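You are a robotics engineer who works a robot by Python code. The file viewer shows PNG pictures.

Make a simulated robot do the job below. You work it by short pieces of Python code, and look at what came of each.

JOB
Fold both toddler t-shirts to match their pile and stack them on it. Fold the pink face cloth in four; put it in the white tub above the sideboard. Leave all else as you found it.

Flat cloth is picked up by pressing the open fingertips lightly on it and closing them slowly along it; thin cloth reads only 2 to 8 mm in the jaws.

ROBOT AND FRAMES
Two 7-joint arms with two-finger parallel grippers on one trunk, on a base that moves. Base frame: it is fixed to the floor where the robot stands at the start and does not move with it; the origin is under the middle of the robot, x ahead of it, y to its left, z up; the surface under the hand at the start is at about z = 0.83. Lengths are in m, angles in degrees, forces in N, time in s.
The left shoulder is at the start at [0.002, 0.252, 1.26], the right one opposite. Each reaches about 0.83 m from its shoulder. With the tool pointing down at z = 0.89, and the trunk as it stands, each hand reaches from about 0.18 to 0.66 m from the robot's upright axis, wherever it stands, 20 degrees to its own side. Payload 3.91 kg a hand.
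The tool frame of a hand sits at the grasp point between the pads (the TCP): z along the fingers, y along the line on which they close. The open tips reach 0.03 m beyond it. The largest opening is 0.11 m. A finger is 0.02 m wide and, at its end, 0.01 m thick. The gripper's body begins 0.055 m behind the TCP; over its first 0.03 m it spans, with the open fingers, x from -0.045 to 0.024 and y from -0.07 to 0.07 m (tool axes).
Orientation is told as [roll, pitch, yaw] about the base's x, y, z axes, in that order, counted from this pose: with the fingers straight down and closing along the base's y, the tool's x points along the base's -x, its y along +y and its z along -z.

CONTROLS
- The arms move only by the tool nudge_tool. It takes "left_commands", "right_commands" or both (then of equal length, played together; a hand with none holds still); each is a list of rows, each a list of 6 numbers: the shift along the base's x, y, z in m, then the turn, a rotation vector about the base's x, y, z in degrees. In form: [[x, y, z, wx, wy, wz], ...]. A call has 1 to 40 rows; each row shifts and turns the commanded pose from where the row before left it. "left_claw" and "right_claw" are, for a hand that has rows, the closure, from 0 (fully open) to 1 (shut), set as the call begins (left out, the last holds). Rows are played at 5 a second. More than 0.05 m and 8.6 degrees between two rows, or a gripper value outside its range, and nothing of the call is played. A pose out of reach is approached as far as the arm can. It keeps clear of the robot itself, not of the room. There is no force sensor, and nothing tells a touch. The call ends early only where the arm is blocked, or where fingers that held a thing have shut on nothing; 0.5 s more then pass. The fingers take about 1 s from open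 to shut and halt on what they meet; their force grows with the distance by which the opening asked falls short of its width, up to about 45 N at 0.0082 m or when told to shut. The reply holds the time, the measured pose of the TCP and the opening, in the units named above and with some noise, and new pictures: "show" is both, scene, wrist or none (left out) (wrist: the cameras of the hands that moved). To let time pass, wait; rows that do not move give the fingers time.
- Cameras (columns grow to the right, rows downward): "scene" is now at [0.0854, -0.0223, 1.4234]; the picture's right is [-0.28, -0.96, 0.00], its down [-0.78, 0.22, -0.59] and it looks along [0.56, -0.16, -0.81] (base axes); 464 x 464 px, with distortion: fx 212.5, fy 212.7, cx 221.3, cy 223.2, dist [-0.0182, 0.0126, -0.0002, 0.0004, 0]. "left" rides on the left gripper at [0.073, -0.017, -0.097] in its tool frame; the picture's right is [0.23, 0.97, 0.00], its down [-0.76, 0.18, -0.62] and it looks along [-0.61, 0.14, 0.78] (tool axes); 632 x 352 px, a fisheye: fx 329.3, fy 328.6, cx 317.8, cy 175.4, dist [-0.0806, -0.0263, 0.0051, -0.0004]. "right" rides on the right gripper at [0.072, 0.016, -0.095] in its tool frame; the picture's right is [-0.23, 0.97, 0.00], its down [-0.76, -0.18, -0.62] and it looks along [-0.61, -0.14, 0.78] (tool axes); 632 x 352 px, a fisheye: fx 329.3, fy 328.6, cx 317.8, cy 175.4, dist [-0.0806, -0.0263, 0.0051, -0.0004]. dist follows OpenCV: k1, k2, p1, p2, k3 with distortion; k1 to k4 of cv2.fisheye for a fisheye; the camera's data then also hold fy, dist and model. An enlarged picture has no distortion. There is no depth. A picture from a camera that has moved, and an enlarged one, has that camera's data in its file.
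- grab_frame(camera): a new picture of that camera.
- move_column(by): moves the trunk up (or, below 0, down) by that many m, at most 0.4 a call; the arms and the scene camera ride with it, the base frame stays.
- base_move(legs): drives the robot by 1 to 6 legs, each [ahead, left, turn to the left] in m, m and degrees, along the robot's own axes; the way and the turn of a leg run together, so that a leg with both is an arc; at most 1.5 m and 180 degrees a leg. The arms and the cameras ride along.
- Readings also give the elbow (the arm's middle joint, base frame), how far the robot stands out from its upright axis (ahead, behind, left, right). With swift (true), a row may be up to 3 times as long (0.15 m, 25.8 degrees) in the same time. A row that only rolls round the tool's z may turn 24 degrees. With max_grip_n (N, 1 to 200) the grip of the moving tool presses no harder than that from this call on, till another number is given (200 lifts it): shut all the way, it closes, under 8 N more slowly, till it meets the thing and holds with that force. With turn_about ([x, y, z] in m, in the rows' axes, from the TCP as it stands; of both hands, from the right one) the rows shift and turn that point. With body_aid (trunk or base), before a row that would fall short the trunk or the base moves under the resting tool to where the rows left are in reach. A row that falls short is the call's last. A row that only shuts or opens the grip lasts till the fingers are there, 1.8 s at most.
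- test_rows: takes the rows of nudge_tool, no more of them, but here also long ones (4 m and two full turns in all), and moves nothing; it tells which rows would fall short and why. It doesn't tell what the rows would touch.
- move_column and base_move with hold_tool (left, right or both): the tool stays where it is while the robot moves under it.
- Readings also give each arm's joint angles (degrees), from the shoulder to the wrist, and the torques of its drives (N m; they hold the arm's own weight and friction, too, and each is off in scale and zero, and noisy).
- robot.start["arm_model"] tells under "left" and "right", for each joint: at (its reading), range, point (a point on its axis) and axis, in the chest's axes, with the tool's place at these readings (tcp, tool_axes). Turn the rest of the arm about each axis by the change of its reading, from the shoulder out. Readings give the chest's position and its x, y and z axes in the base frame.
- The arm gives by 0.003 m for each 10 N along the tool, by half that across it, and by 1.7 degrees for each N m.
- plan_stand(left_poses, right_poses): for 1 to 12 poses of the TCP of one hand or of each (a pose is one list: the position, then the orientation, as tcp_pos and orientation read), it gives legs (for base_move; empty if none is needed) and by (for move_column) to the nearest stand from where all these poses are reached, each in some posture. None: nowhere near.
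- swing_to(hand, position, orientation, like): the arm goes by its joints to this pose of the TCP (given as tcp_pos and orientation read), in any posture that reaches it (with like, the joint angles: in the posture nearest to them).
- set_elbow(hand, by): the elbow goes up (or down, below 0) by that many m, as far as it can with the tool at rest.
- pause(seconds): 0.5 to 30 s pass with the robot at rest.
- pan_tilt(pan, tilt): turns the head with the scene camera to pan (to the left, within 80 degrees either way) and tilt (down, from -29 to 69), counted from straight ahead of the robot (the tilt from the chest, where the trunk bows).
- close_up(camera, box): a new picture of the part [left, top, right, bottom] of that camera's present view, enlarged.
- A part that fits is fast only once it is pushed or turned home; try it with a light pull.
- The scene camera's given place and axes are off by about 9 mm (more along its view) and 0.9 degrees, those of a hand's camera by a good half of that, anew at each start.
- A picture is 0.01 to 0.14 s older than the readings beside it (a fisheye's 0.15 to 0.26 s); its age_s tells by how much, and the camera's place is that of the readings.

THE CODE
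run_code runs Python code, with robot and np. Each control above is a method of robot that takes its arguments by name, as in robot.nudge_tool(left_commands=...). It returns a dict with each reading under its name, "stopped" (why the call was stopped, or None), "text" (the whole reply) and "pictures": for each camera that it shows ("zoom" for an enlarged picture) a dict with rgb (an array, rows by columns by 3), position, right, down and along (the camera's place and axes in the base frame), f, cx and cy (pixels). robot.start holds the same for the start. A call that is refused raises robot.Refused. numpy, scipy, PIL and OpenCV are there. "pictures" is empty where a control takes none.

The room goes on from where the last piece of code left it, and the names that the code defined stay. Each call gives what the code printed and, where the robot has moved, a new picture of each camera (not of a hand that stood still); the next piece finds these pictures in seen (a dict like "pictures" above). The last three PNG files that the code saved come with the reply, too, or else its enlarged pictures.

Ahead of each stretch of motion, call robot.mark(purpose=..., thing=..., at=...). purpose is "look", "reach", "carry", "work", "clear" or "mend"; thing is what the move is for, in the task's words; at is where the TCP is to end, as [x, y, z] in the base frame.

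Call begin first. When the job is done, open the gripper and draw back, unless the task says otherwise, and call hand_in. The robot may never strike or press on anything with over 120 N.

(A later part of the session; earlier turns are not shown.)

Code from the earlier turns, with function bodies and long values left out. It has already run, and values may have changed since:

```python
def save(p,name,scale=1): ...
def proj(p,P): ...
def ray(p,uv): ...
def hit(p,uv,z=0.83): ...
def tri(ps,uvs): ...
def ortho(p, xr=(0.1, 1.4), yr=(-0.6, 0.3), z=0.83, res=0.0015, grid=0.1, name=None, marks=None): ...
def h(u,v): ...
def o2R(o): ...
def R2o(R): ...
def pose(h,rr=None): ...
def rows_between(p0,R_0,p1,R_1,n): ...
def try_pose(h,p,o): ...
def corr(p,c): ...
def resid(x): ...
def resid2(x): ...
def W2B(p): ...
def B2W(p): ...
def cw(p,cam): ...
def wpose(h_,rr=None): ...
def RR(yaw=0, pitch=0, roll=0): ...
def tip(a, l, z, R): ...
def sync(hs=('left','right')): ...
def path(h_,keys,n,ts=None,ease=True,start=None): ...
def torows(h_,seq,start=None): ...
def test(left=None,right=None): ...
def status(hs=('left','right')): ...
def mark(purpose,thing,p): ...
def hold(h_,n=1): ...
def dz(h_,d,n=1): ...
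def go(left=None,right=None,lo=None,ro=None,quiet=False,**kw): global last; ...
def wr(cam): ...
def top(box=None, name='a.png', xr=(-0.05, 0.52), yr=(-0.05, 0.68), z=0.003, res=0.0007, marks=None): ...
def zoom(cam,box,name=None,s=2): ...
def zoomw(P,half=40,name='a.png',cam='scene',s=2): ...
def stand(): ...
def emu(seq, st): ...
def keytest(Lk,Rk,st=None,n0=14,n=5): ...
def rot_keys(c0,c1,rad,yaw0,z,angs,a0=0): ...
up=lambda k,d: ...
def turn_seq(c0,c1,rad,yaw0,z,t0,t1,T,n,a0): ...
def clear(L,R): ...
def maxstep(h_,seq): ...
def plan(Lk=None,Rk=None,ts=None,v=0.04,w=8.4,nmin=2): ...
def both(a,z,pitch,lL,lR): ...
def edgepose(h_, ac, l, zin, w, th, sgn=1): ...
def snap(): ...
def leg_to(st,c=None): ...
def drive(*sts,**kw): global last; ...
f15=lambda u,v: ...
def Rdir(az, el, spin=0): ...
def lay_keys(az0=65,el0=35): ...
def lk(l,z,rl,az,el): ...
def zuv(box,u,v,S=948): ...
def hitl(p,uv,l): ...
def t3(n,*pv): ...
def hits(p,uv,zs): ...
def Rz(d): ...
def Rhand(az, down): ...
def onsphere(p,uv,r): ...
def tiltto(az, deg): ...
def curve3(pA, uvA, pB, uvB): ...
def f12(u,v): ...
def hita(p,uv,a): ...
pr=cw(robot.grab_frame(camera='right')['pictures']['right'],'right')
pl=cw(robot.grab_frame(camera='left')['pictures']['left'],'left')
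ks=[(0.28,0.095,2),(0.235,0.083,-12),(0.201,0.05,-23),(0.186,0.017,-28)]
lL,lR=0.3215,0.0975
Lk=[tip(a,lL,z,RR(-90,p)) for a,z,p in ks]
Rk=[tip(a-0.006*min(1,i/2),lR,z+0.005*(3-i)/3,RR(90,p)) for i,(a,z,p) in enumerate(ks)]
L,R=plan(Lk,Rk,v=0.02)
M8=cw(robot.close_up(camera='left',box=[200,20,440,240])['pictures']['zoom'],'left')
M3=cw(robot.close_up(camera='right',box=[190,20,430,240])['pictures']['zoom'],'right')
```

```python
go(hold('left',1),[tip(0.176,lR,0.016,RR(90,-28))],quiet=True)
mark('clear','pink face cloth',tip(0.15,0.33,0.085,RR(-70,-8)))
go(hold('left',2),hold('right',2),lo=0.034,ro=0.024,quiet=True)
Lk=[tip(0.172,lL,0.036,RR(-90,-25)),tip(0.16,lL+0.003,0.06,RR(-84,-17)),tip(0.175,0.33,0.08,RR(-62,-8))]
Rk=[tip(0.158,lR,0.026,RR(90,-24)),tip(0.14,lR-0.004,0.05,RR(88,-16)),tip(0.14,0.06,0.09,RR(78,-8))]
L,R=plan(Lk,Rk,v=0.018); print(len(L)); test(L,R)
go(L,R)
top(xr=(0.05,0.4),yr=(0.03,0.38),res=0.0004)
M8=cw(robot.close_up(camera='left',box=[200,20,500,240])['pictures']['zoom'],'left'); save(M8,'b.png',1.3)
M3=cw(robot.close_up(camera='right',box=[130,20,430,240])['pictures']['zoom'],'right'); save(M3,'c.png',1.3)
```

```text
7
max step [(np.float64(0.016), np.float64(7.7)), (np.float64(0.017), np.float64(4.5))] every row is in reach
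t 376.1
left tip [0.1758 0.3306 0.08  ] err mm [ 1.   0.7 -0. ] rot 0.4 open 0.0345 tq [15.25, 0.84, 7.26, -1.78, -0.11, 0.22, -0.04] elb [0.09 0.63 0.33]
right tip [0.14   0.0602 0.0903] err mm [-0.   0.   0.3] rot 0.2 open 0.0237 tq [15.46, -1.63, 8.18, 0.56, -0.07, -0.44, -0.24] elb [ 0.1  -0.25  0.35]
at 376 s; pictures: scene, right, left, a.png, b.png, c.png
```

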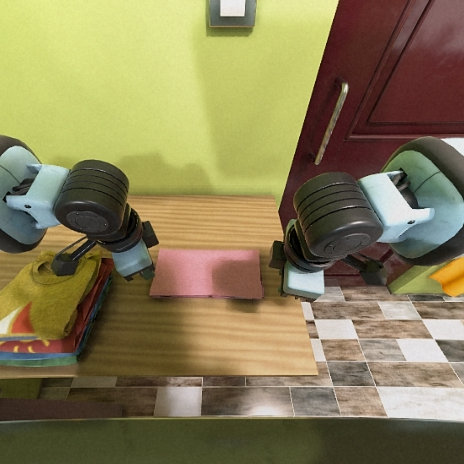

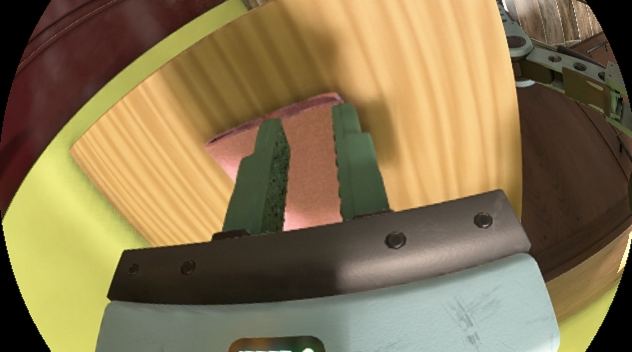

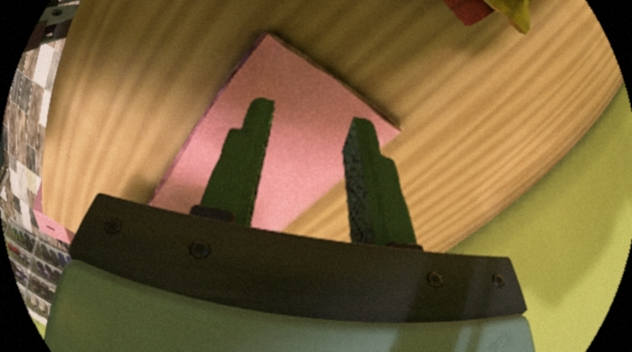

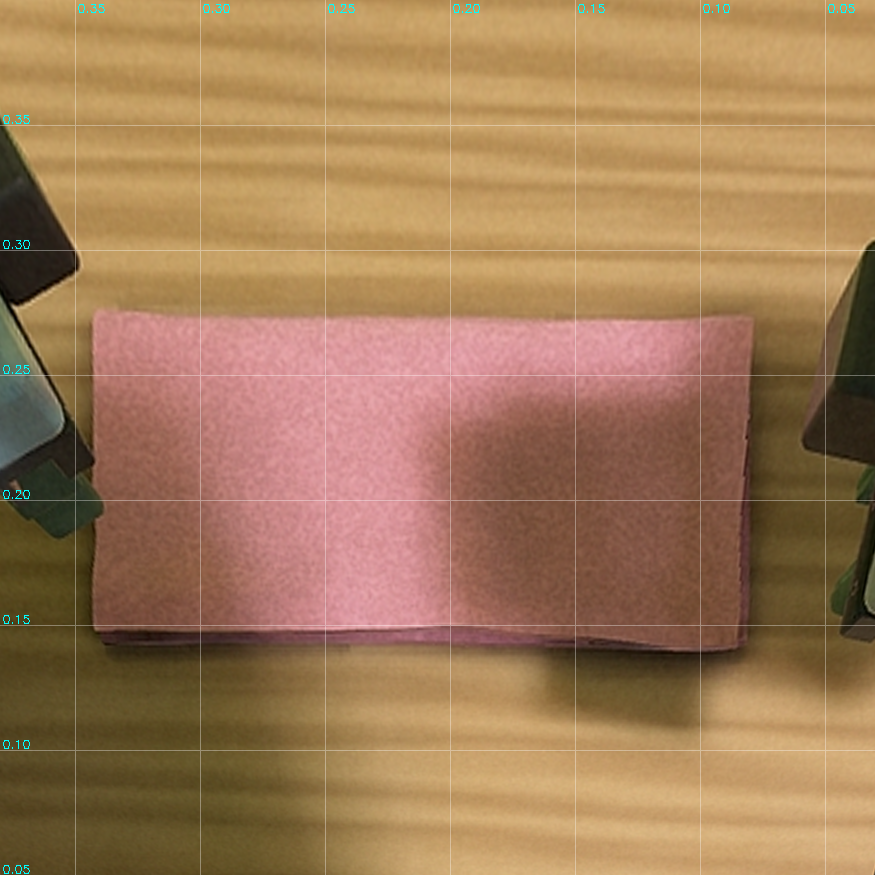

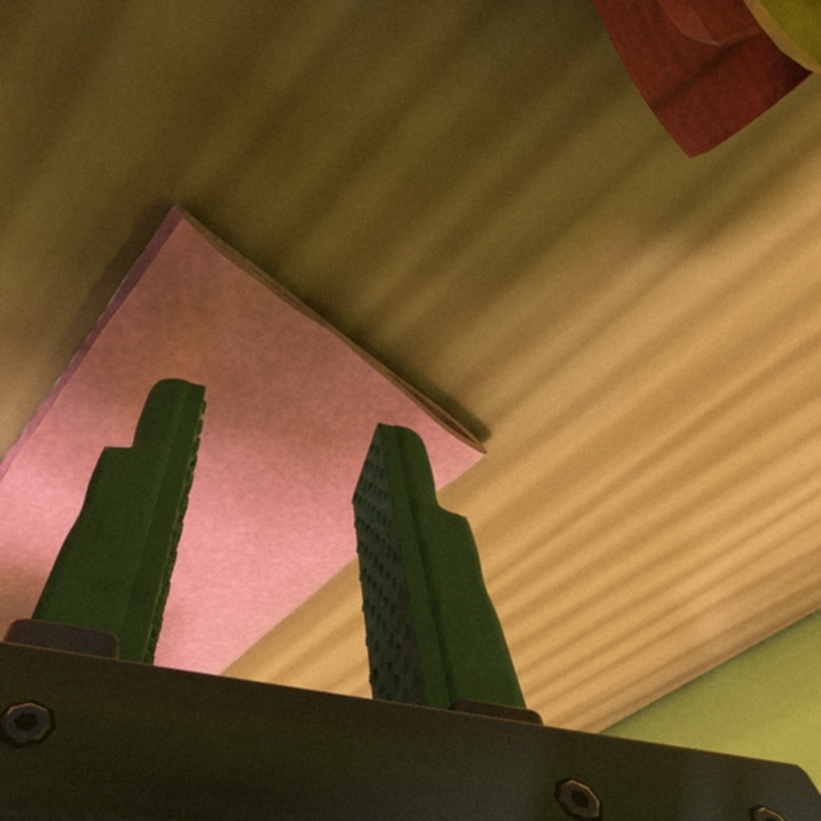

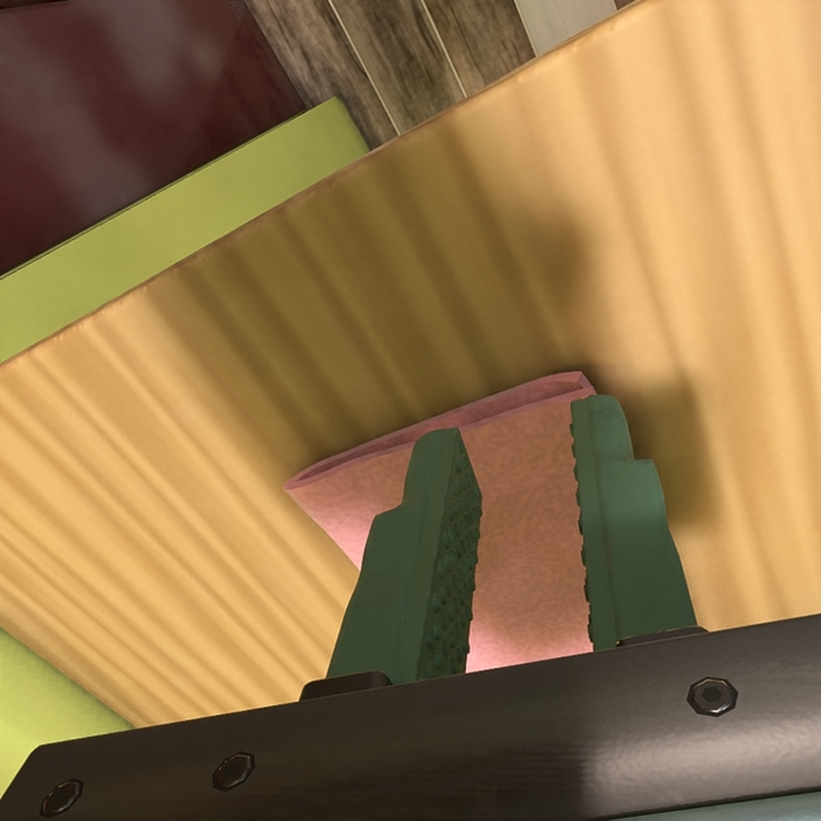

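```python
def sidepose(a,lc,zin,w,th,side,yaw=0):
    # side=+1: the outer (lower) finger is on the left
    return tip(a,lc,zin-w/2*np.sin(np.radians(th)),RR(yaw,0,-side*th))
p,Rm=sidepose(0.2,0.32,0.004,0.044,5.5,1); t=p+0.03*Rm[:,2]; print([np.round(t+k*0.022*Rm[:,1],4) for k in (1,-1)])
am,lc=0.202,0.322
Lk=[tip(0.195,0.324,0.06,RR(-20,-2,-3)),tip(am,lc,0.028,RR(0,0,-5.5)),sidepose(am,lc,0.0042,0.044,5.5,1)]
Rk=[tip(0.16,0.02,0.10,RR(50,-4)),tip(0.18,-0.01,0.10,RR(20,0)),tip(0.19,-0.03,0.10,RR(0,0))]
L,R=plan(Lk,Rk,v=0.016); print(len(L)); test(L,R); clear(L,R)
keytest(None,[tip(0.19,-0.03,0.1,RR(0)),sidepose(0.2,0.10,0.01,0.06,10,-1)],stand())
keytest(None,[tip(0.19,-0.03,0.1,RR(180)),sidepose(0.2,0.10,0.01,0.06,10,-1,180)],stand())
```

```text
[array([ 0.2   ,  0.3419, -0.0002]), array([0.2   , 0.2981, 0.004 ])]
13
max step [(np.float64(0.015), np.float64(7.3)), (np.float64(0.01), np.float64(7.8))] every row is in reach
min hand distance 0.277, nearest to wall a=0.260
[-0.24  0.18  0.1 ] every row is in reach
[-0.24  0.18  0.1 ] every row is in reach
at 376 s; pictures: scene
```

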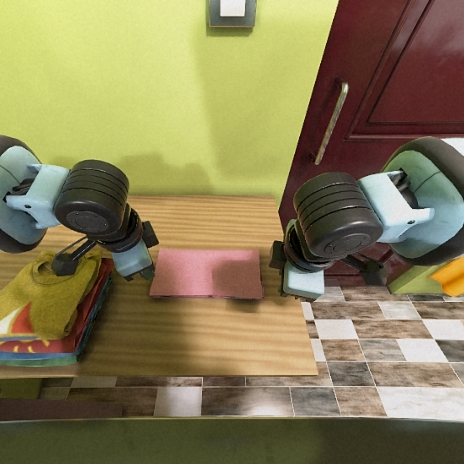

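```python
Rk=[tip(0.10,-0.06,0.13,RR(76,-4)),tip(0.03,-0.22,0.17,RR(75,0))]
L,R=plan(Lk,Rk,v=0.028); print(len(L)); test(L,R); clear(L,R)
arc=[(0.312,0.035,-3),(0.275,0.08,3),(0.22,0.10,10),(0.165,0.082,19),(0.13,0.045,26),(0.118,0.022,28)]
La=path('left',[tip(am,l,z,RR(0,0,r)) for l,z,r in arc],16,start=Lk[-1])
test(L+La,R+[R[-1]]*16); clear(L+La,R+[R[-1]]*16)
```

```text
14
max step [(np.float64(0.014), np.float64(6.7)), (np.float64(0.028), np.float64(0.9))] every row is in reach
min hand distance 0.285, nearest to wall a=0.260
max step [(np.float64(0.024), np.float64(6.7)), (np.float64(0.028), np.float64(0.9))] every row is in reach
min hand distance 0.285, nearest to wall a=0.260
at 376 s; pictures: scene
```

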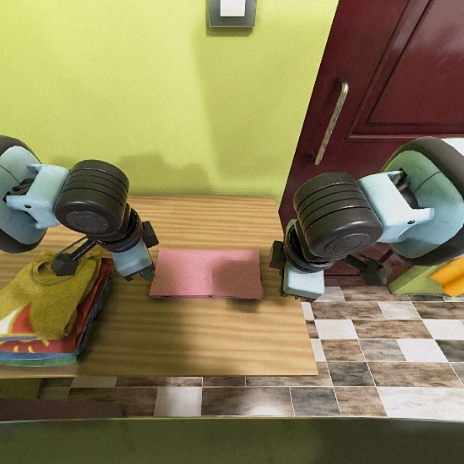

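```python
mark('reach','pink face cloth',Lk[-1])
go(L,R,lo=0.044,ro=0.06)
M8=cw(robot.close_up(camera='left',box=[190,20,450,260])['pictures']['zoom'],'left'); save(M8,'b.png',1.5)
zoomw((0.2,0.31,0.01),half=35,name='a.png',s=2)
```

```text
t 379.5
left tip [0.2026 0.3222 0.0043] err mm [0.7 0.5 2.1] rot 0.4 open 0.0444 tq [14.62, 1.07, 6.44, -0.95, -0.12, 0.35, -0.04] elb [0.09 0.63 0.28]
right tip [ 0.0303 -0.2196  0.1705] err mm [0.2 0.  0.5] rot 0.6 open 0.0597 tq [4.21, -4.41, 7.0, -0.15, -0.04, -0.4, -0.13] elb [-0.21 -0.4   0.31]
at 380 s; pictures: scene, right, left, b.png, a.png
```

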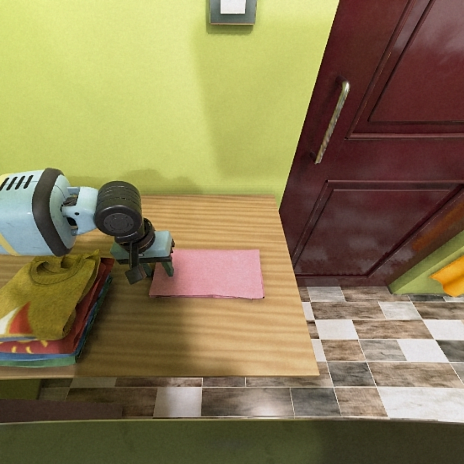

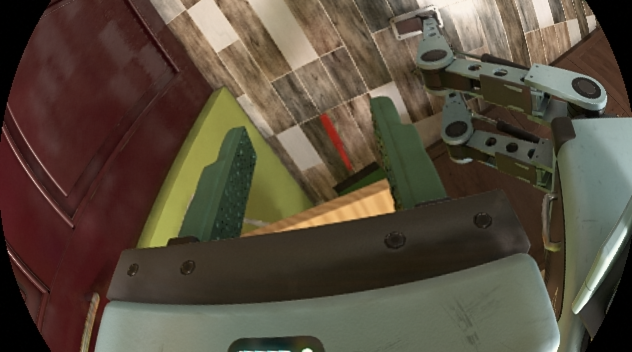

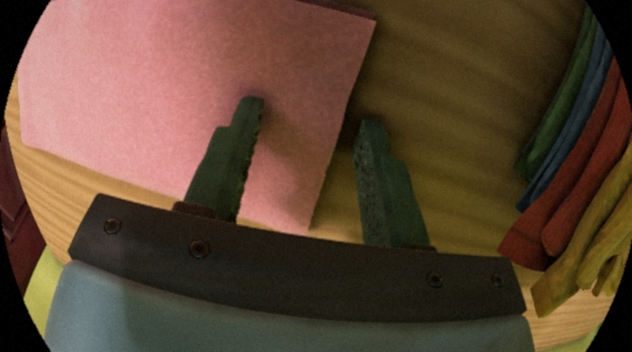

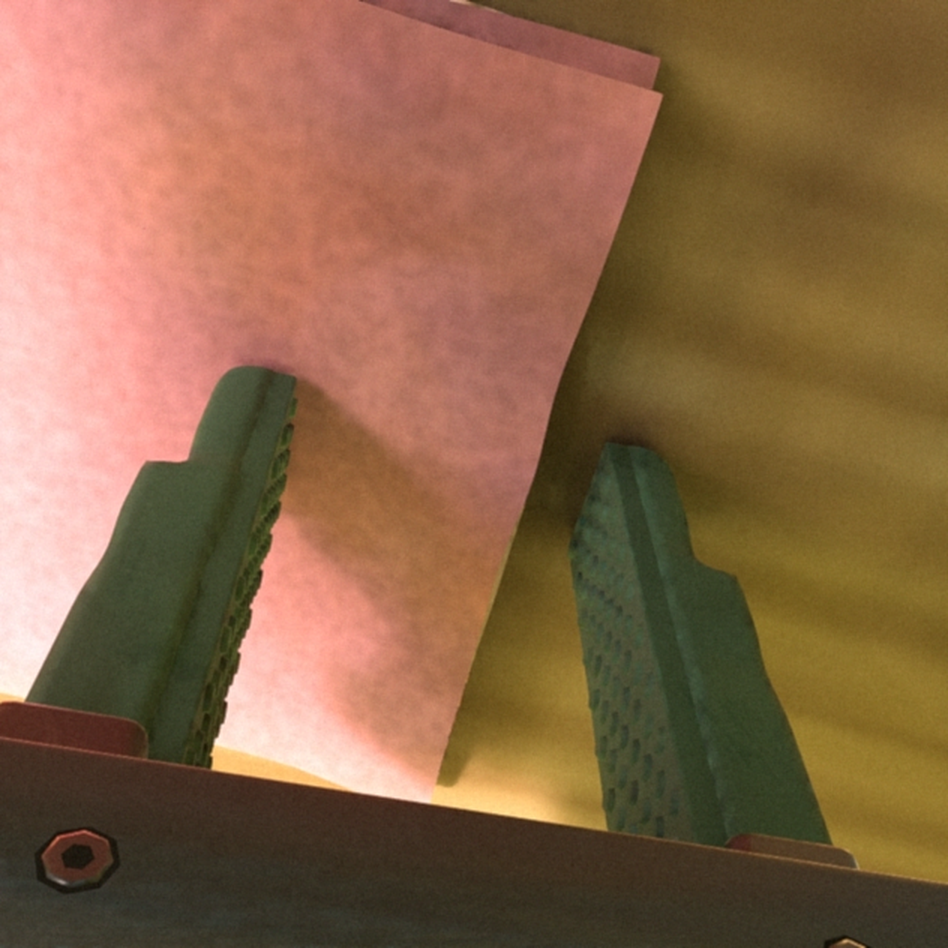

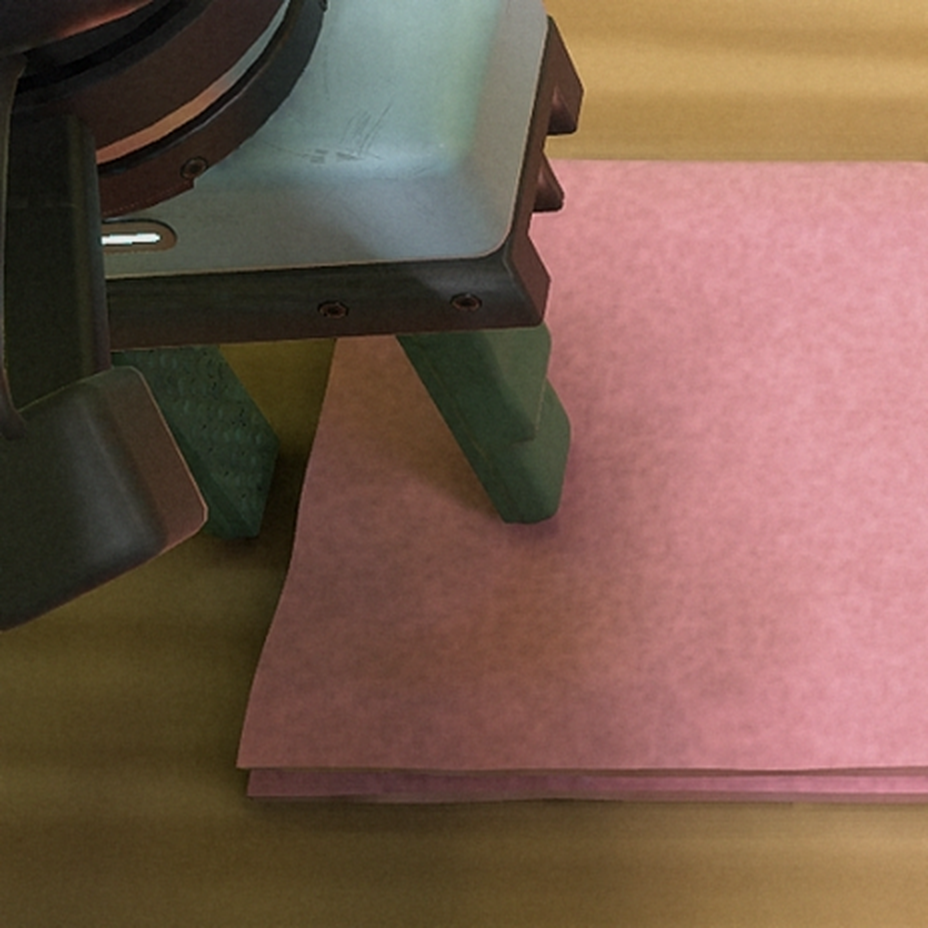

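```python
for w,th,zi in [(0.034,8.5,0.0044),(0.025,11,0.0044),(0.017,13,0.0042)]:
    L,_=plan([sidepose(am,lc,zi,w,th,1)],None,nmin=2)
    go(L,None,lo=w,quiet=True)
go(hold('left',2),None,lo=0.0)
M8=cw(robot.close_up(camera='left',box=[190,0,450,260])['pictures']['zoom'],'left'); save(M8,'b.png',1.5)
zoomw((0.2,0.31,0.01),half=35,name='a.png',s=2)
```

```text
t 383.0
left tip [0.2032 0.3203 0.0069] err mm [ 1.1 -1.4  4.6] rot 0.6 open 0.0081 tq [12.42, 1.92, 3.7, -1.01, -0.33, -0.66, -0.05] elb [0.07 0.65 0.28]
at 383 s; pictures: scene, left, b.png, a.png
```

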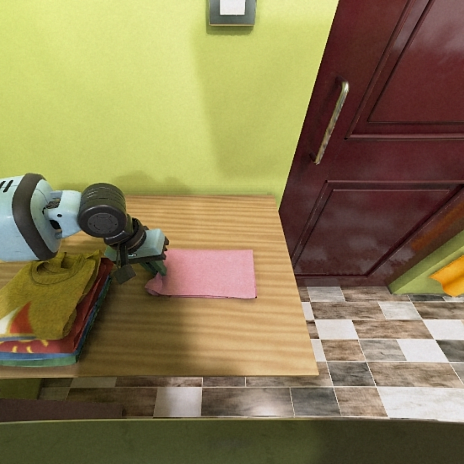

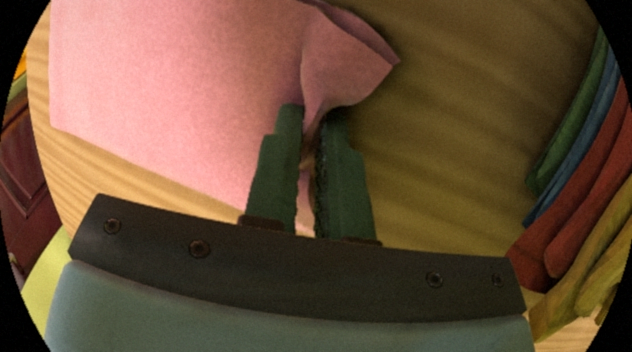

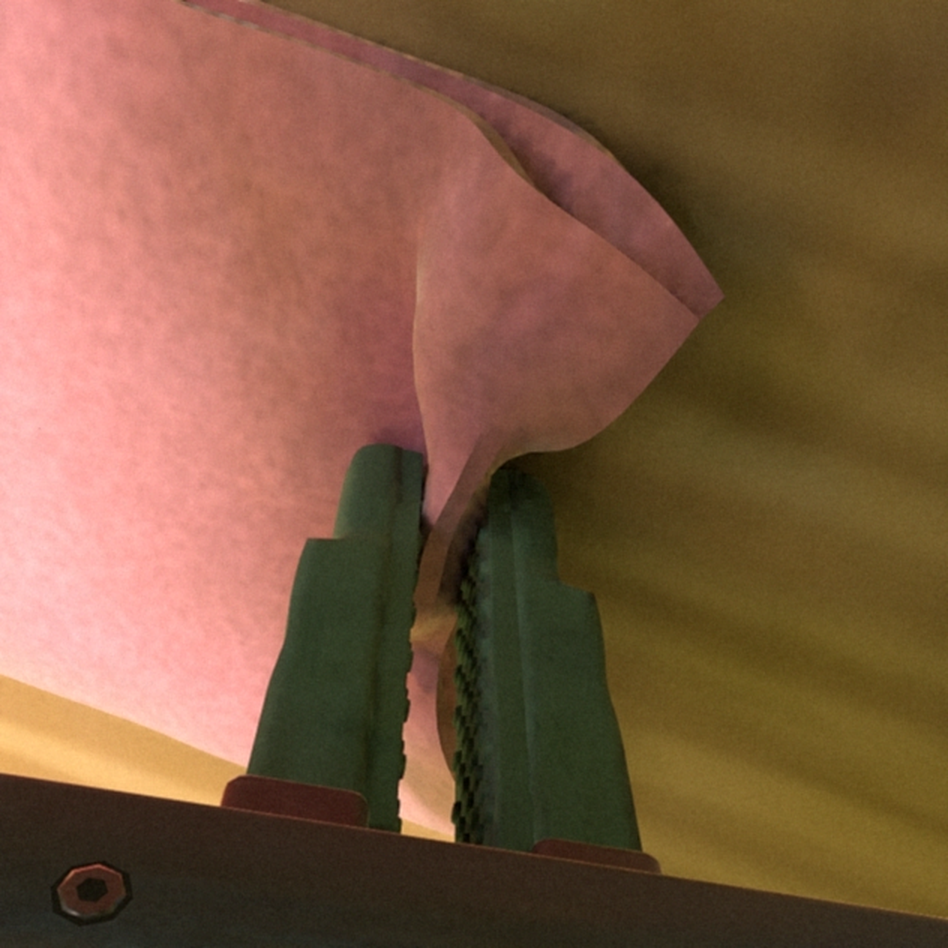

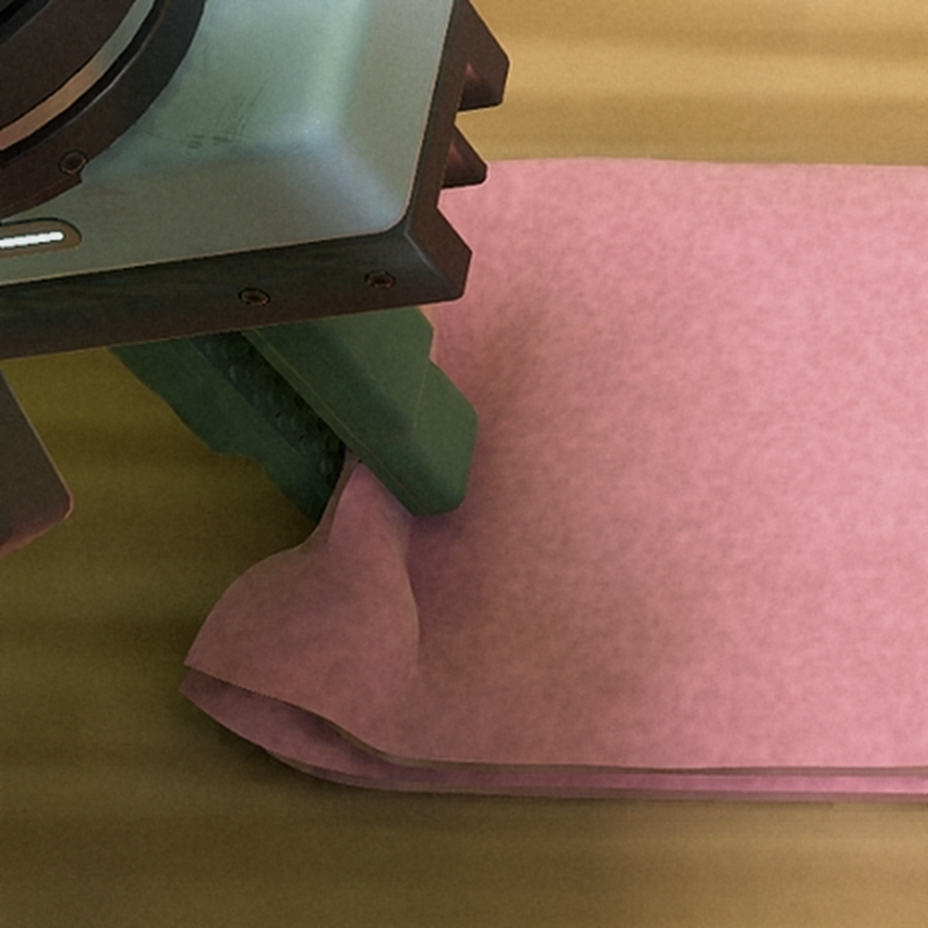

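```python
ps=cw(robot.grab_frame(camera='scene')['pictures']['scene'],'scene')
print(hit(ps,(256,298),0.004),hit(ps,(253,250),0.008))
arc=[(0.312,0.03,-9),(0.28,0.07,-1),(0.23,0.088,9),(0.182,0.076,19),(0.151,0.047,26),(0.141,0.028,28)]
Lk=[tip(am,l,z,RR(0,0,r)) for l,z,r in arc]
L,_=plan(Lk,None,v=0.02); print(len(L)); test(L,None)
mark('work','pink face cloth',tip(am,0.137,0.02,RR(0,0,28)))
go(L,None)
M8=cw(robot.close_up(camera='left',box=[160,0,480,260])['pictures']['zoom'],'left'); save(M8,'b.png',1.5)
top(xr=(0.08,0.34),yr=(0.03,0.30),res=0.0003,z=0.006)
```

```text
[[0.1411 0.0999 0.004 ]] [[0.2676 0.0945 0.008 ]]
17
max step [(np.float64(0.02), np.float64(3.4))] every row is in reach
t 387.0
left tip [0.2031 0.1414 0.0276] err mm [ 1.2  0.5 -0.4] rot 0.3 open 0.0066 tq [18.57, -0.18, 5.72, -2.22, -0.06, -0.43, -0.04] elb [0.13 0.33 0.31]
at 387 s; pictures: scene, left, b.png, a.png
```

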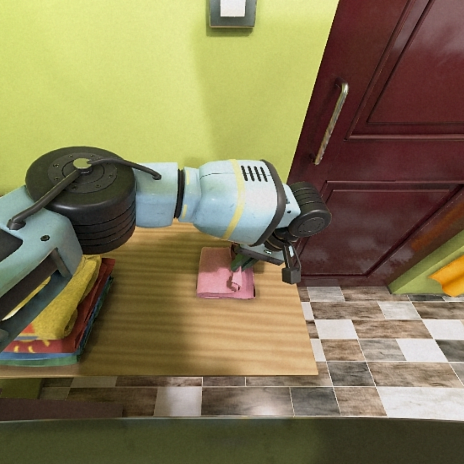

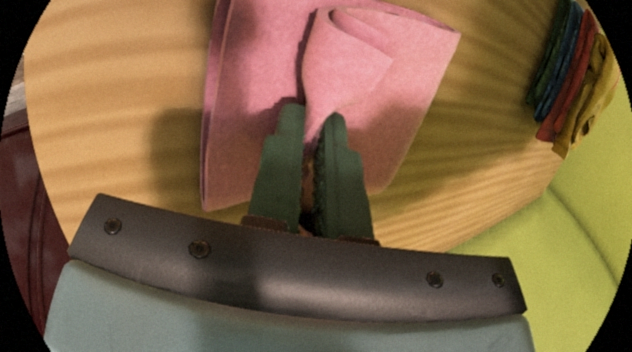

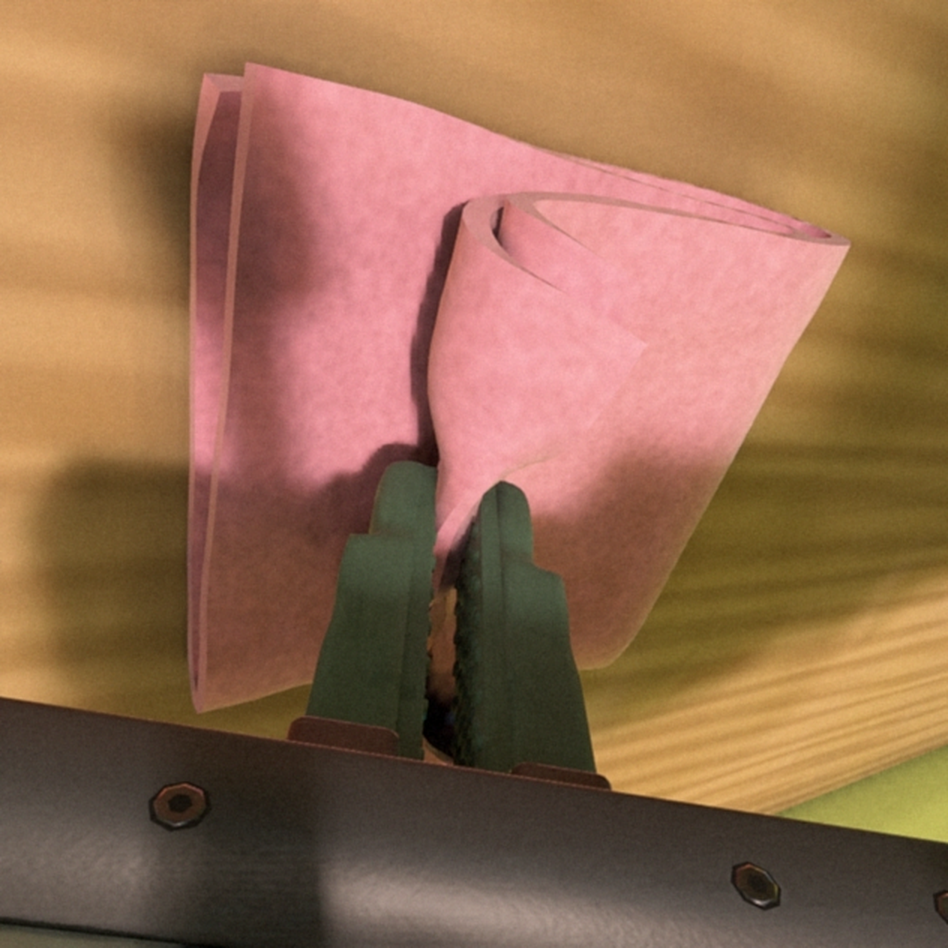

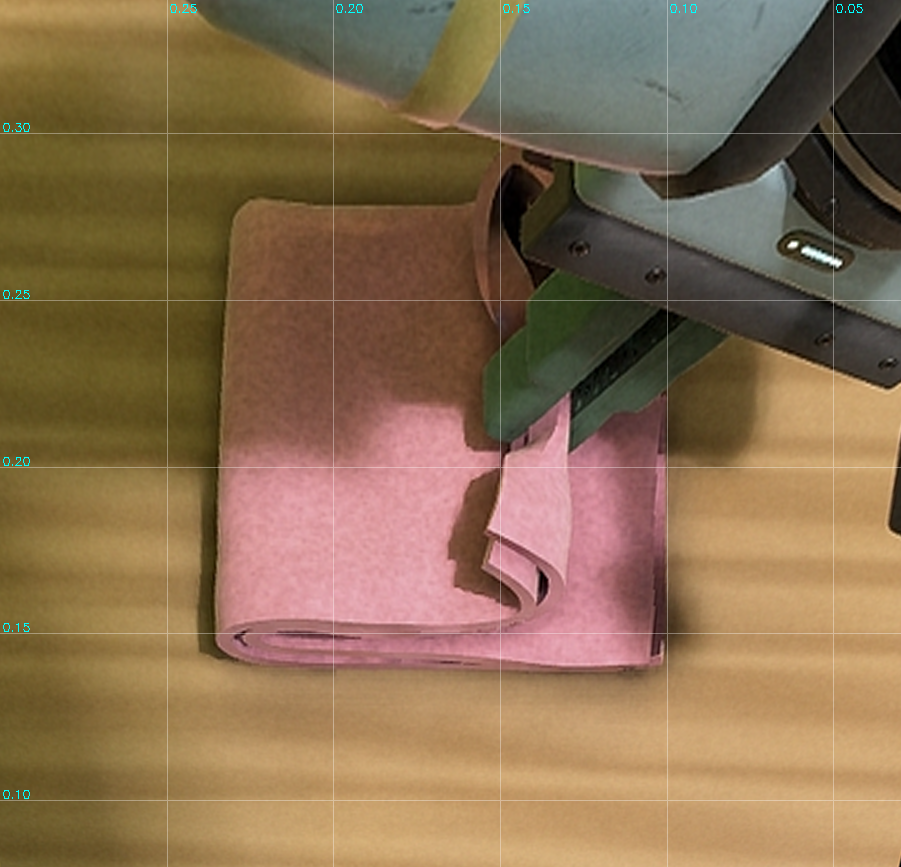

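```python
L,_=plan([tip(am,0.135,0.022,RR(0,0,28))],None,v=0.008); go(L,None,quiet=True)
mark('clear','pink face cloth',tip(am,0.098,0.05,RR(0,0,12)))
go(hold('left',2),None,lo=0.022,quiet=True)
Lk=[tip(am,0.118,0.018,RR(0,0,23)),tip(am,0.096,0.018,RR(0,0,16)),tip(am,0.085,0.032,RR(0,0,13)),tip(am,0.095,0.058,RR(0,0,11))]
L,_=plan(Lk,None,v=0.012); print(len(L)); test(L,None)
go(L,None)
M8=cw(robot.close_up(camera='left',box=[200,0,500,260])['pictures']['zoom'],'left'); save(M8,'b.png',1.5)
top(xr=(0.08,0.34),yr=(0.03,0.30),res=0.0003,z=0.008)
```

```text
10
max step [(np.float64(0.012), np.float64(2.8))] every row is in reach
t 391.2
left tip [0.2025 0.095  0.0581] err mm [0.4 0.  0.2] rot 0.2 open 0.0216 tq [18.16, 0.72, 6.86, -2.45, 0.01, -0.08, -0.02] elb [0.14 0.35 0.32]
at 391 s; pictures: scene, left, b.png, a.png
```

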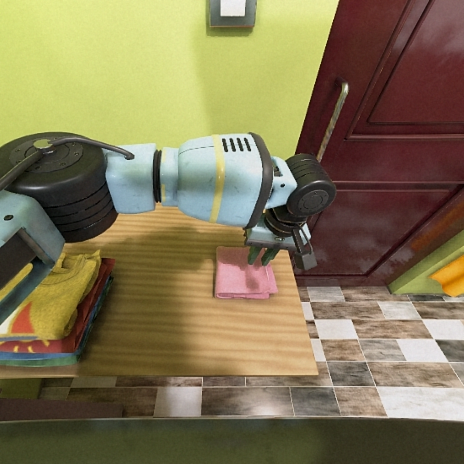

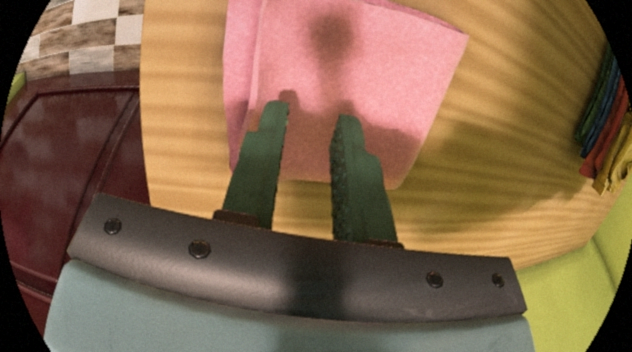

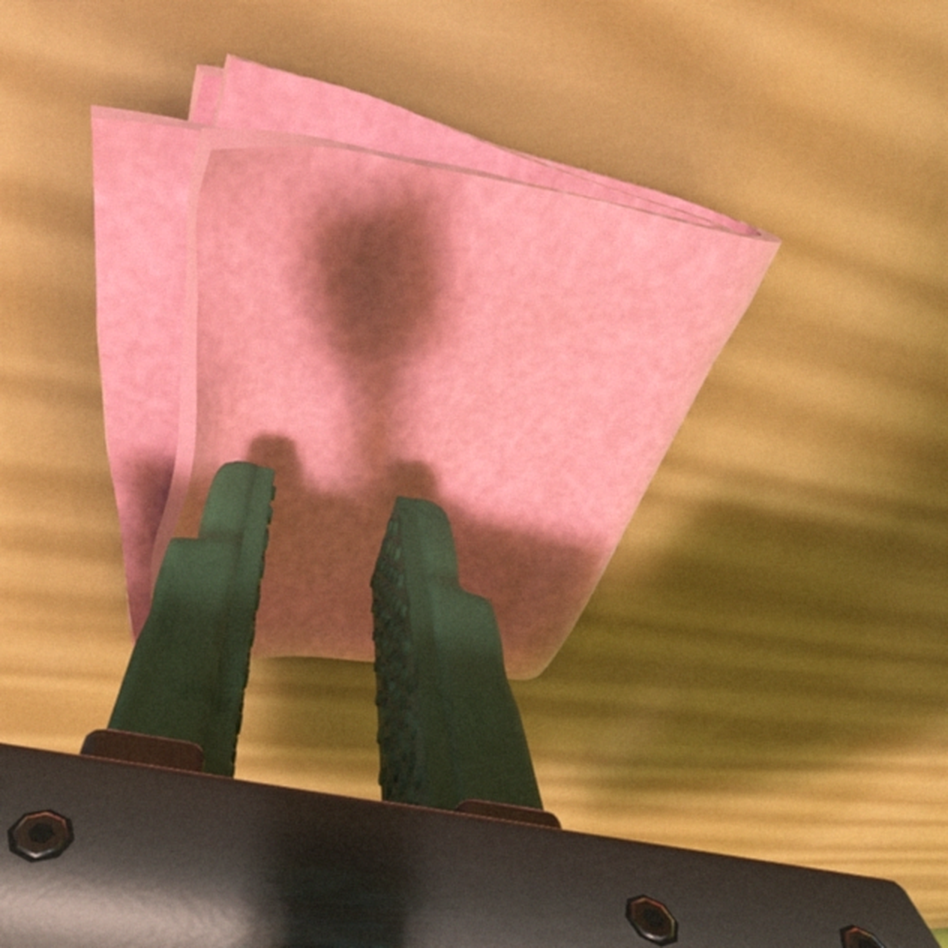

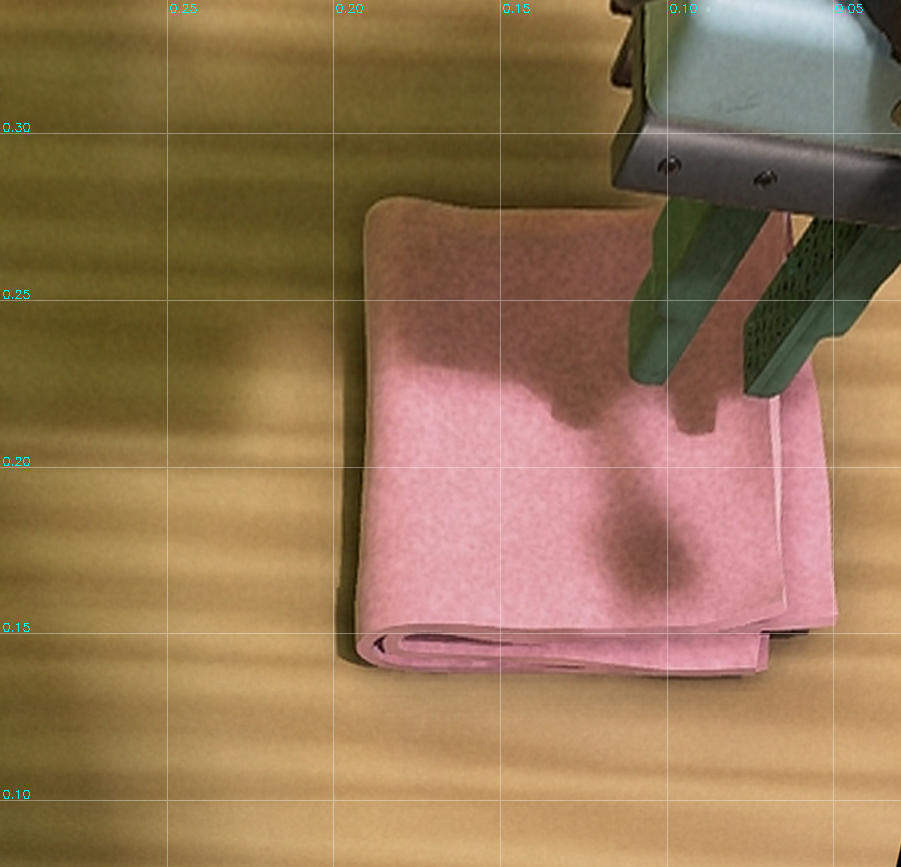

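```python
am=0.206
Lk=[tip(am,0.135,0.045,RR(0,0,3)),tip(am,0.148,0.028,RR(0)),tip(am,0.148,0.0108,RR(0))]
Rh=RR(0,0,88)
print(Rh.round(2))
Rk=[tip(0.12,-0.19,0.11,RR(38,0,45)),tip(am,-0.11,0.008,Rh)]
L,R=plan(Lk,Rk,v=0.03,w=8); print(len(L))
Ls=path('left',[tip(am,0.045,0.0108,RR(0))],7,start=Lk[-1])
Rs=path('right',[tip(am,-0.004,0.004,Rh)],7,start=Rk[-1])
test(L+Ls+[Ls[-1]]*7,R+[R[-1]]*7+Rs); clear(L+Ls+[Ls[-1]]*7,R+[R[-1]]*7+Rs)
pl=cw(robot.grab_frame(camera='left')['pictures']['left'],'left')
print('table end',hit(pl,(141,60),0),hit(pl,(146,180),0),hit(ps,(303,320),0),hit(ps,(287,245),0))
print('bottom corner',hit(M8,f15(197,68),0.004),'third',hit(M8,f15(92,107),0.009),hit(M8,f15(128,600),0.009),'fold',hit(M8,f15(780,241),0.012),hit(M8,f15(535,678),0.015))
```

```text
[[-1.    0.    0.  ]
 [ 0.    0.03  1.  ]
 [ 0.    1.   -0.03]]
20
max step [(np.float64(0.018), np.float64(0.9)), (np.float64(0.019), np.float64(7.6))] every row is in reach
min hand distance 0.181, nearest to wall a=0.251
table end [[ 0.1978 -0.0007  0.    ]] [[ 0.2936 -0.0022  0.    ]] [[0.095  0.0048 0.    ]] [[ 0.2894 -0.001   0.    ]]
bottom corner [[0.1418 0.0675 0.004 ]] third [[0.1511 0.0497 0.009 ]] [[0.261  0.0624 0.009 ]] fold [[0.1443 0.1981 0.012 ]] [[0.2771 0.1911 0.015 ]]
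at 391 s; pictures: scene
```

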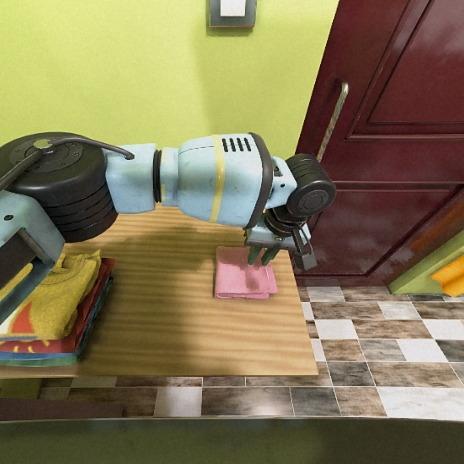

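```python
mark('reach','pink face cloth',Lk[-1])
go(L,R,lo=0.04,ro=0.06)
M3=cw(robot.close_up(camera='right',box=[160,0,460,260])['pictures']['zoom'],'right'); save(M3,'b.png',1.5)
```

```text
t 395.6
left tip [0.2071 0.1489 0.0138] err mm [1.2 0.9 3. ] rot 0.1 open 0.0405 tq [15.95, -0.51, 5.73, -2.01, -0.03, 0.38, 0.02] elb [0.15 0.45 0.29]
right tip [ 0.2059 -0.1096  0.0084] err mm [-0.2  0.4  0.6] rot 0.3 open 0.0597 tq [13.02, 9.84, 6.81, 3.21, 0.84, -0.8, -0.2] elb [-0.06 -0.34  0.17]
at 396 s; pictures: scene, right, left, b.png
```

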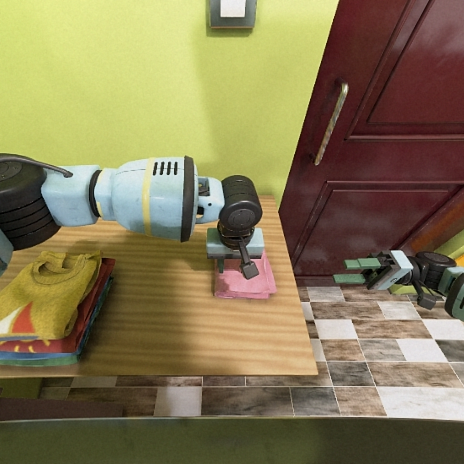

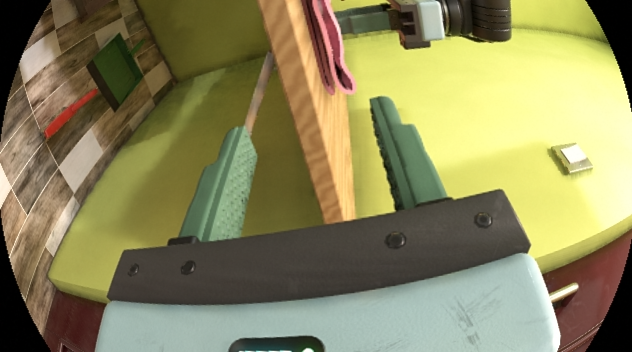

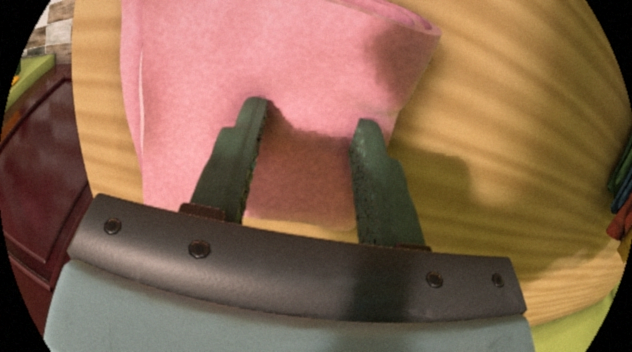

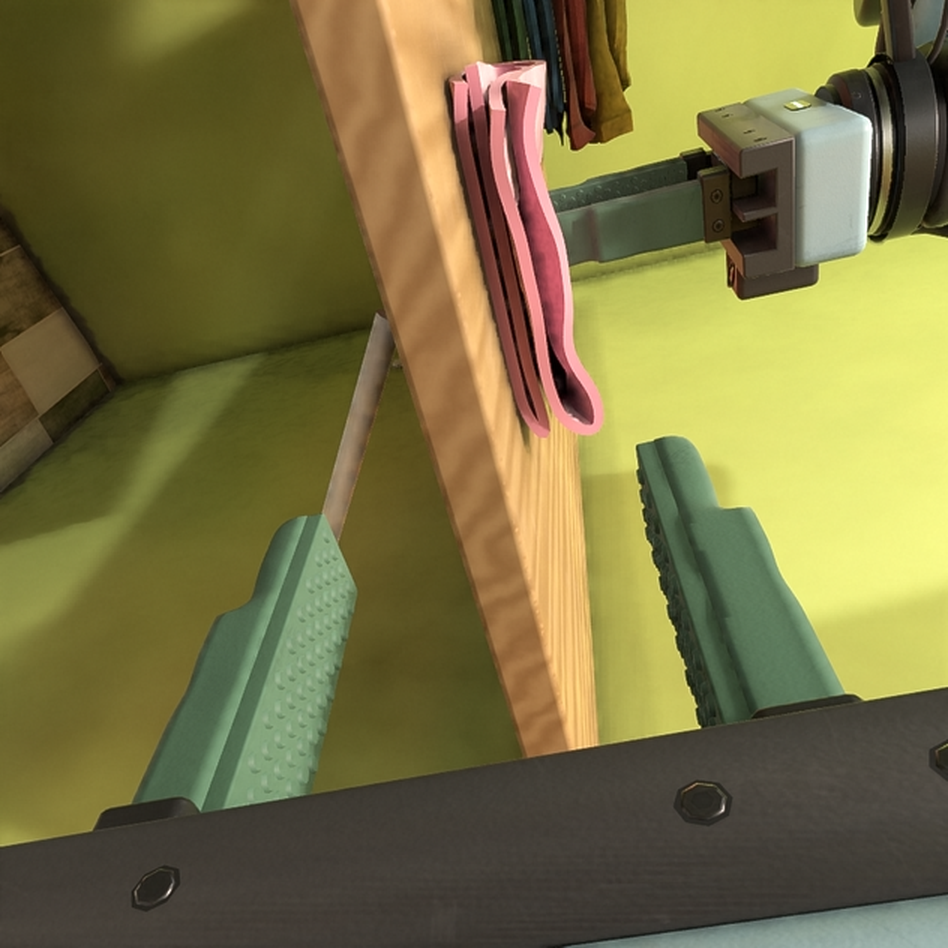

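```python
Ls=path('left',[tip(am,0.046,0.0118,RR(0))],8)
mark('carry','pink face cloth',Ls[-1])
go(Ls,None)
M3=cw(robot.close_up(camera='right',box=[160,0,460,260])['pictures']['zoom'],'right'); save(M3,'b.png',1.5)
M8=cw(robot.close_up(camera='left',box=[80,0,460,260])['pictures']['zoom'],'left'); save(M8,'c.png',1.5)
M6=cw(robot.close_up(camera='scene',box=[245,220,345,320])['pictures']['zoom'],'scene'); save(M6,'a.png',2)
```

```text
t 397.6
left tip [0.2073 0.0474 0.014 ] err mm [1.4 1.3 2.2] rot 0.3 open 0.0402 tq [15.92, -1.71, 5.41, -1.22, 0.02, 0.74, 0.02] elb [0.13 0.34 0.28]
at 398 s; pictures: scene, left, b.png, c.png, a.png
```

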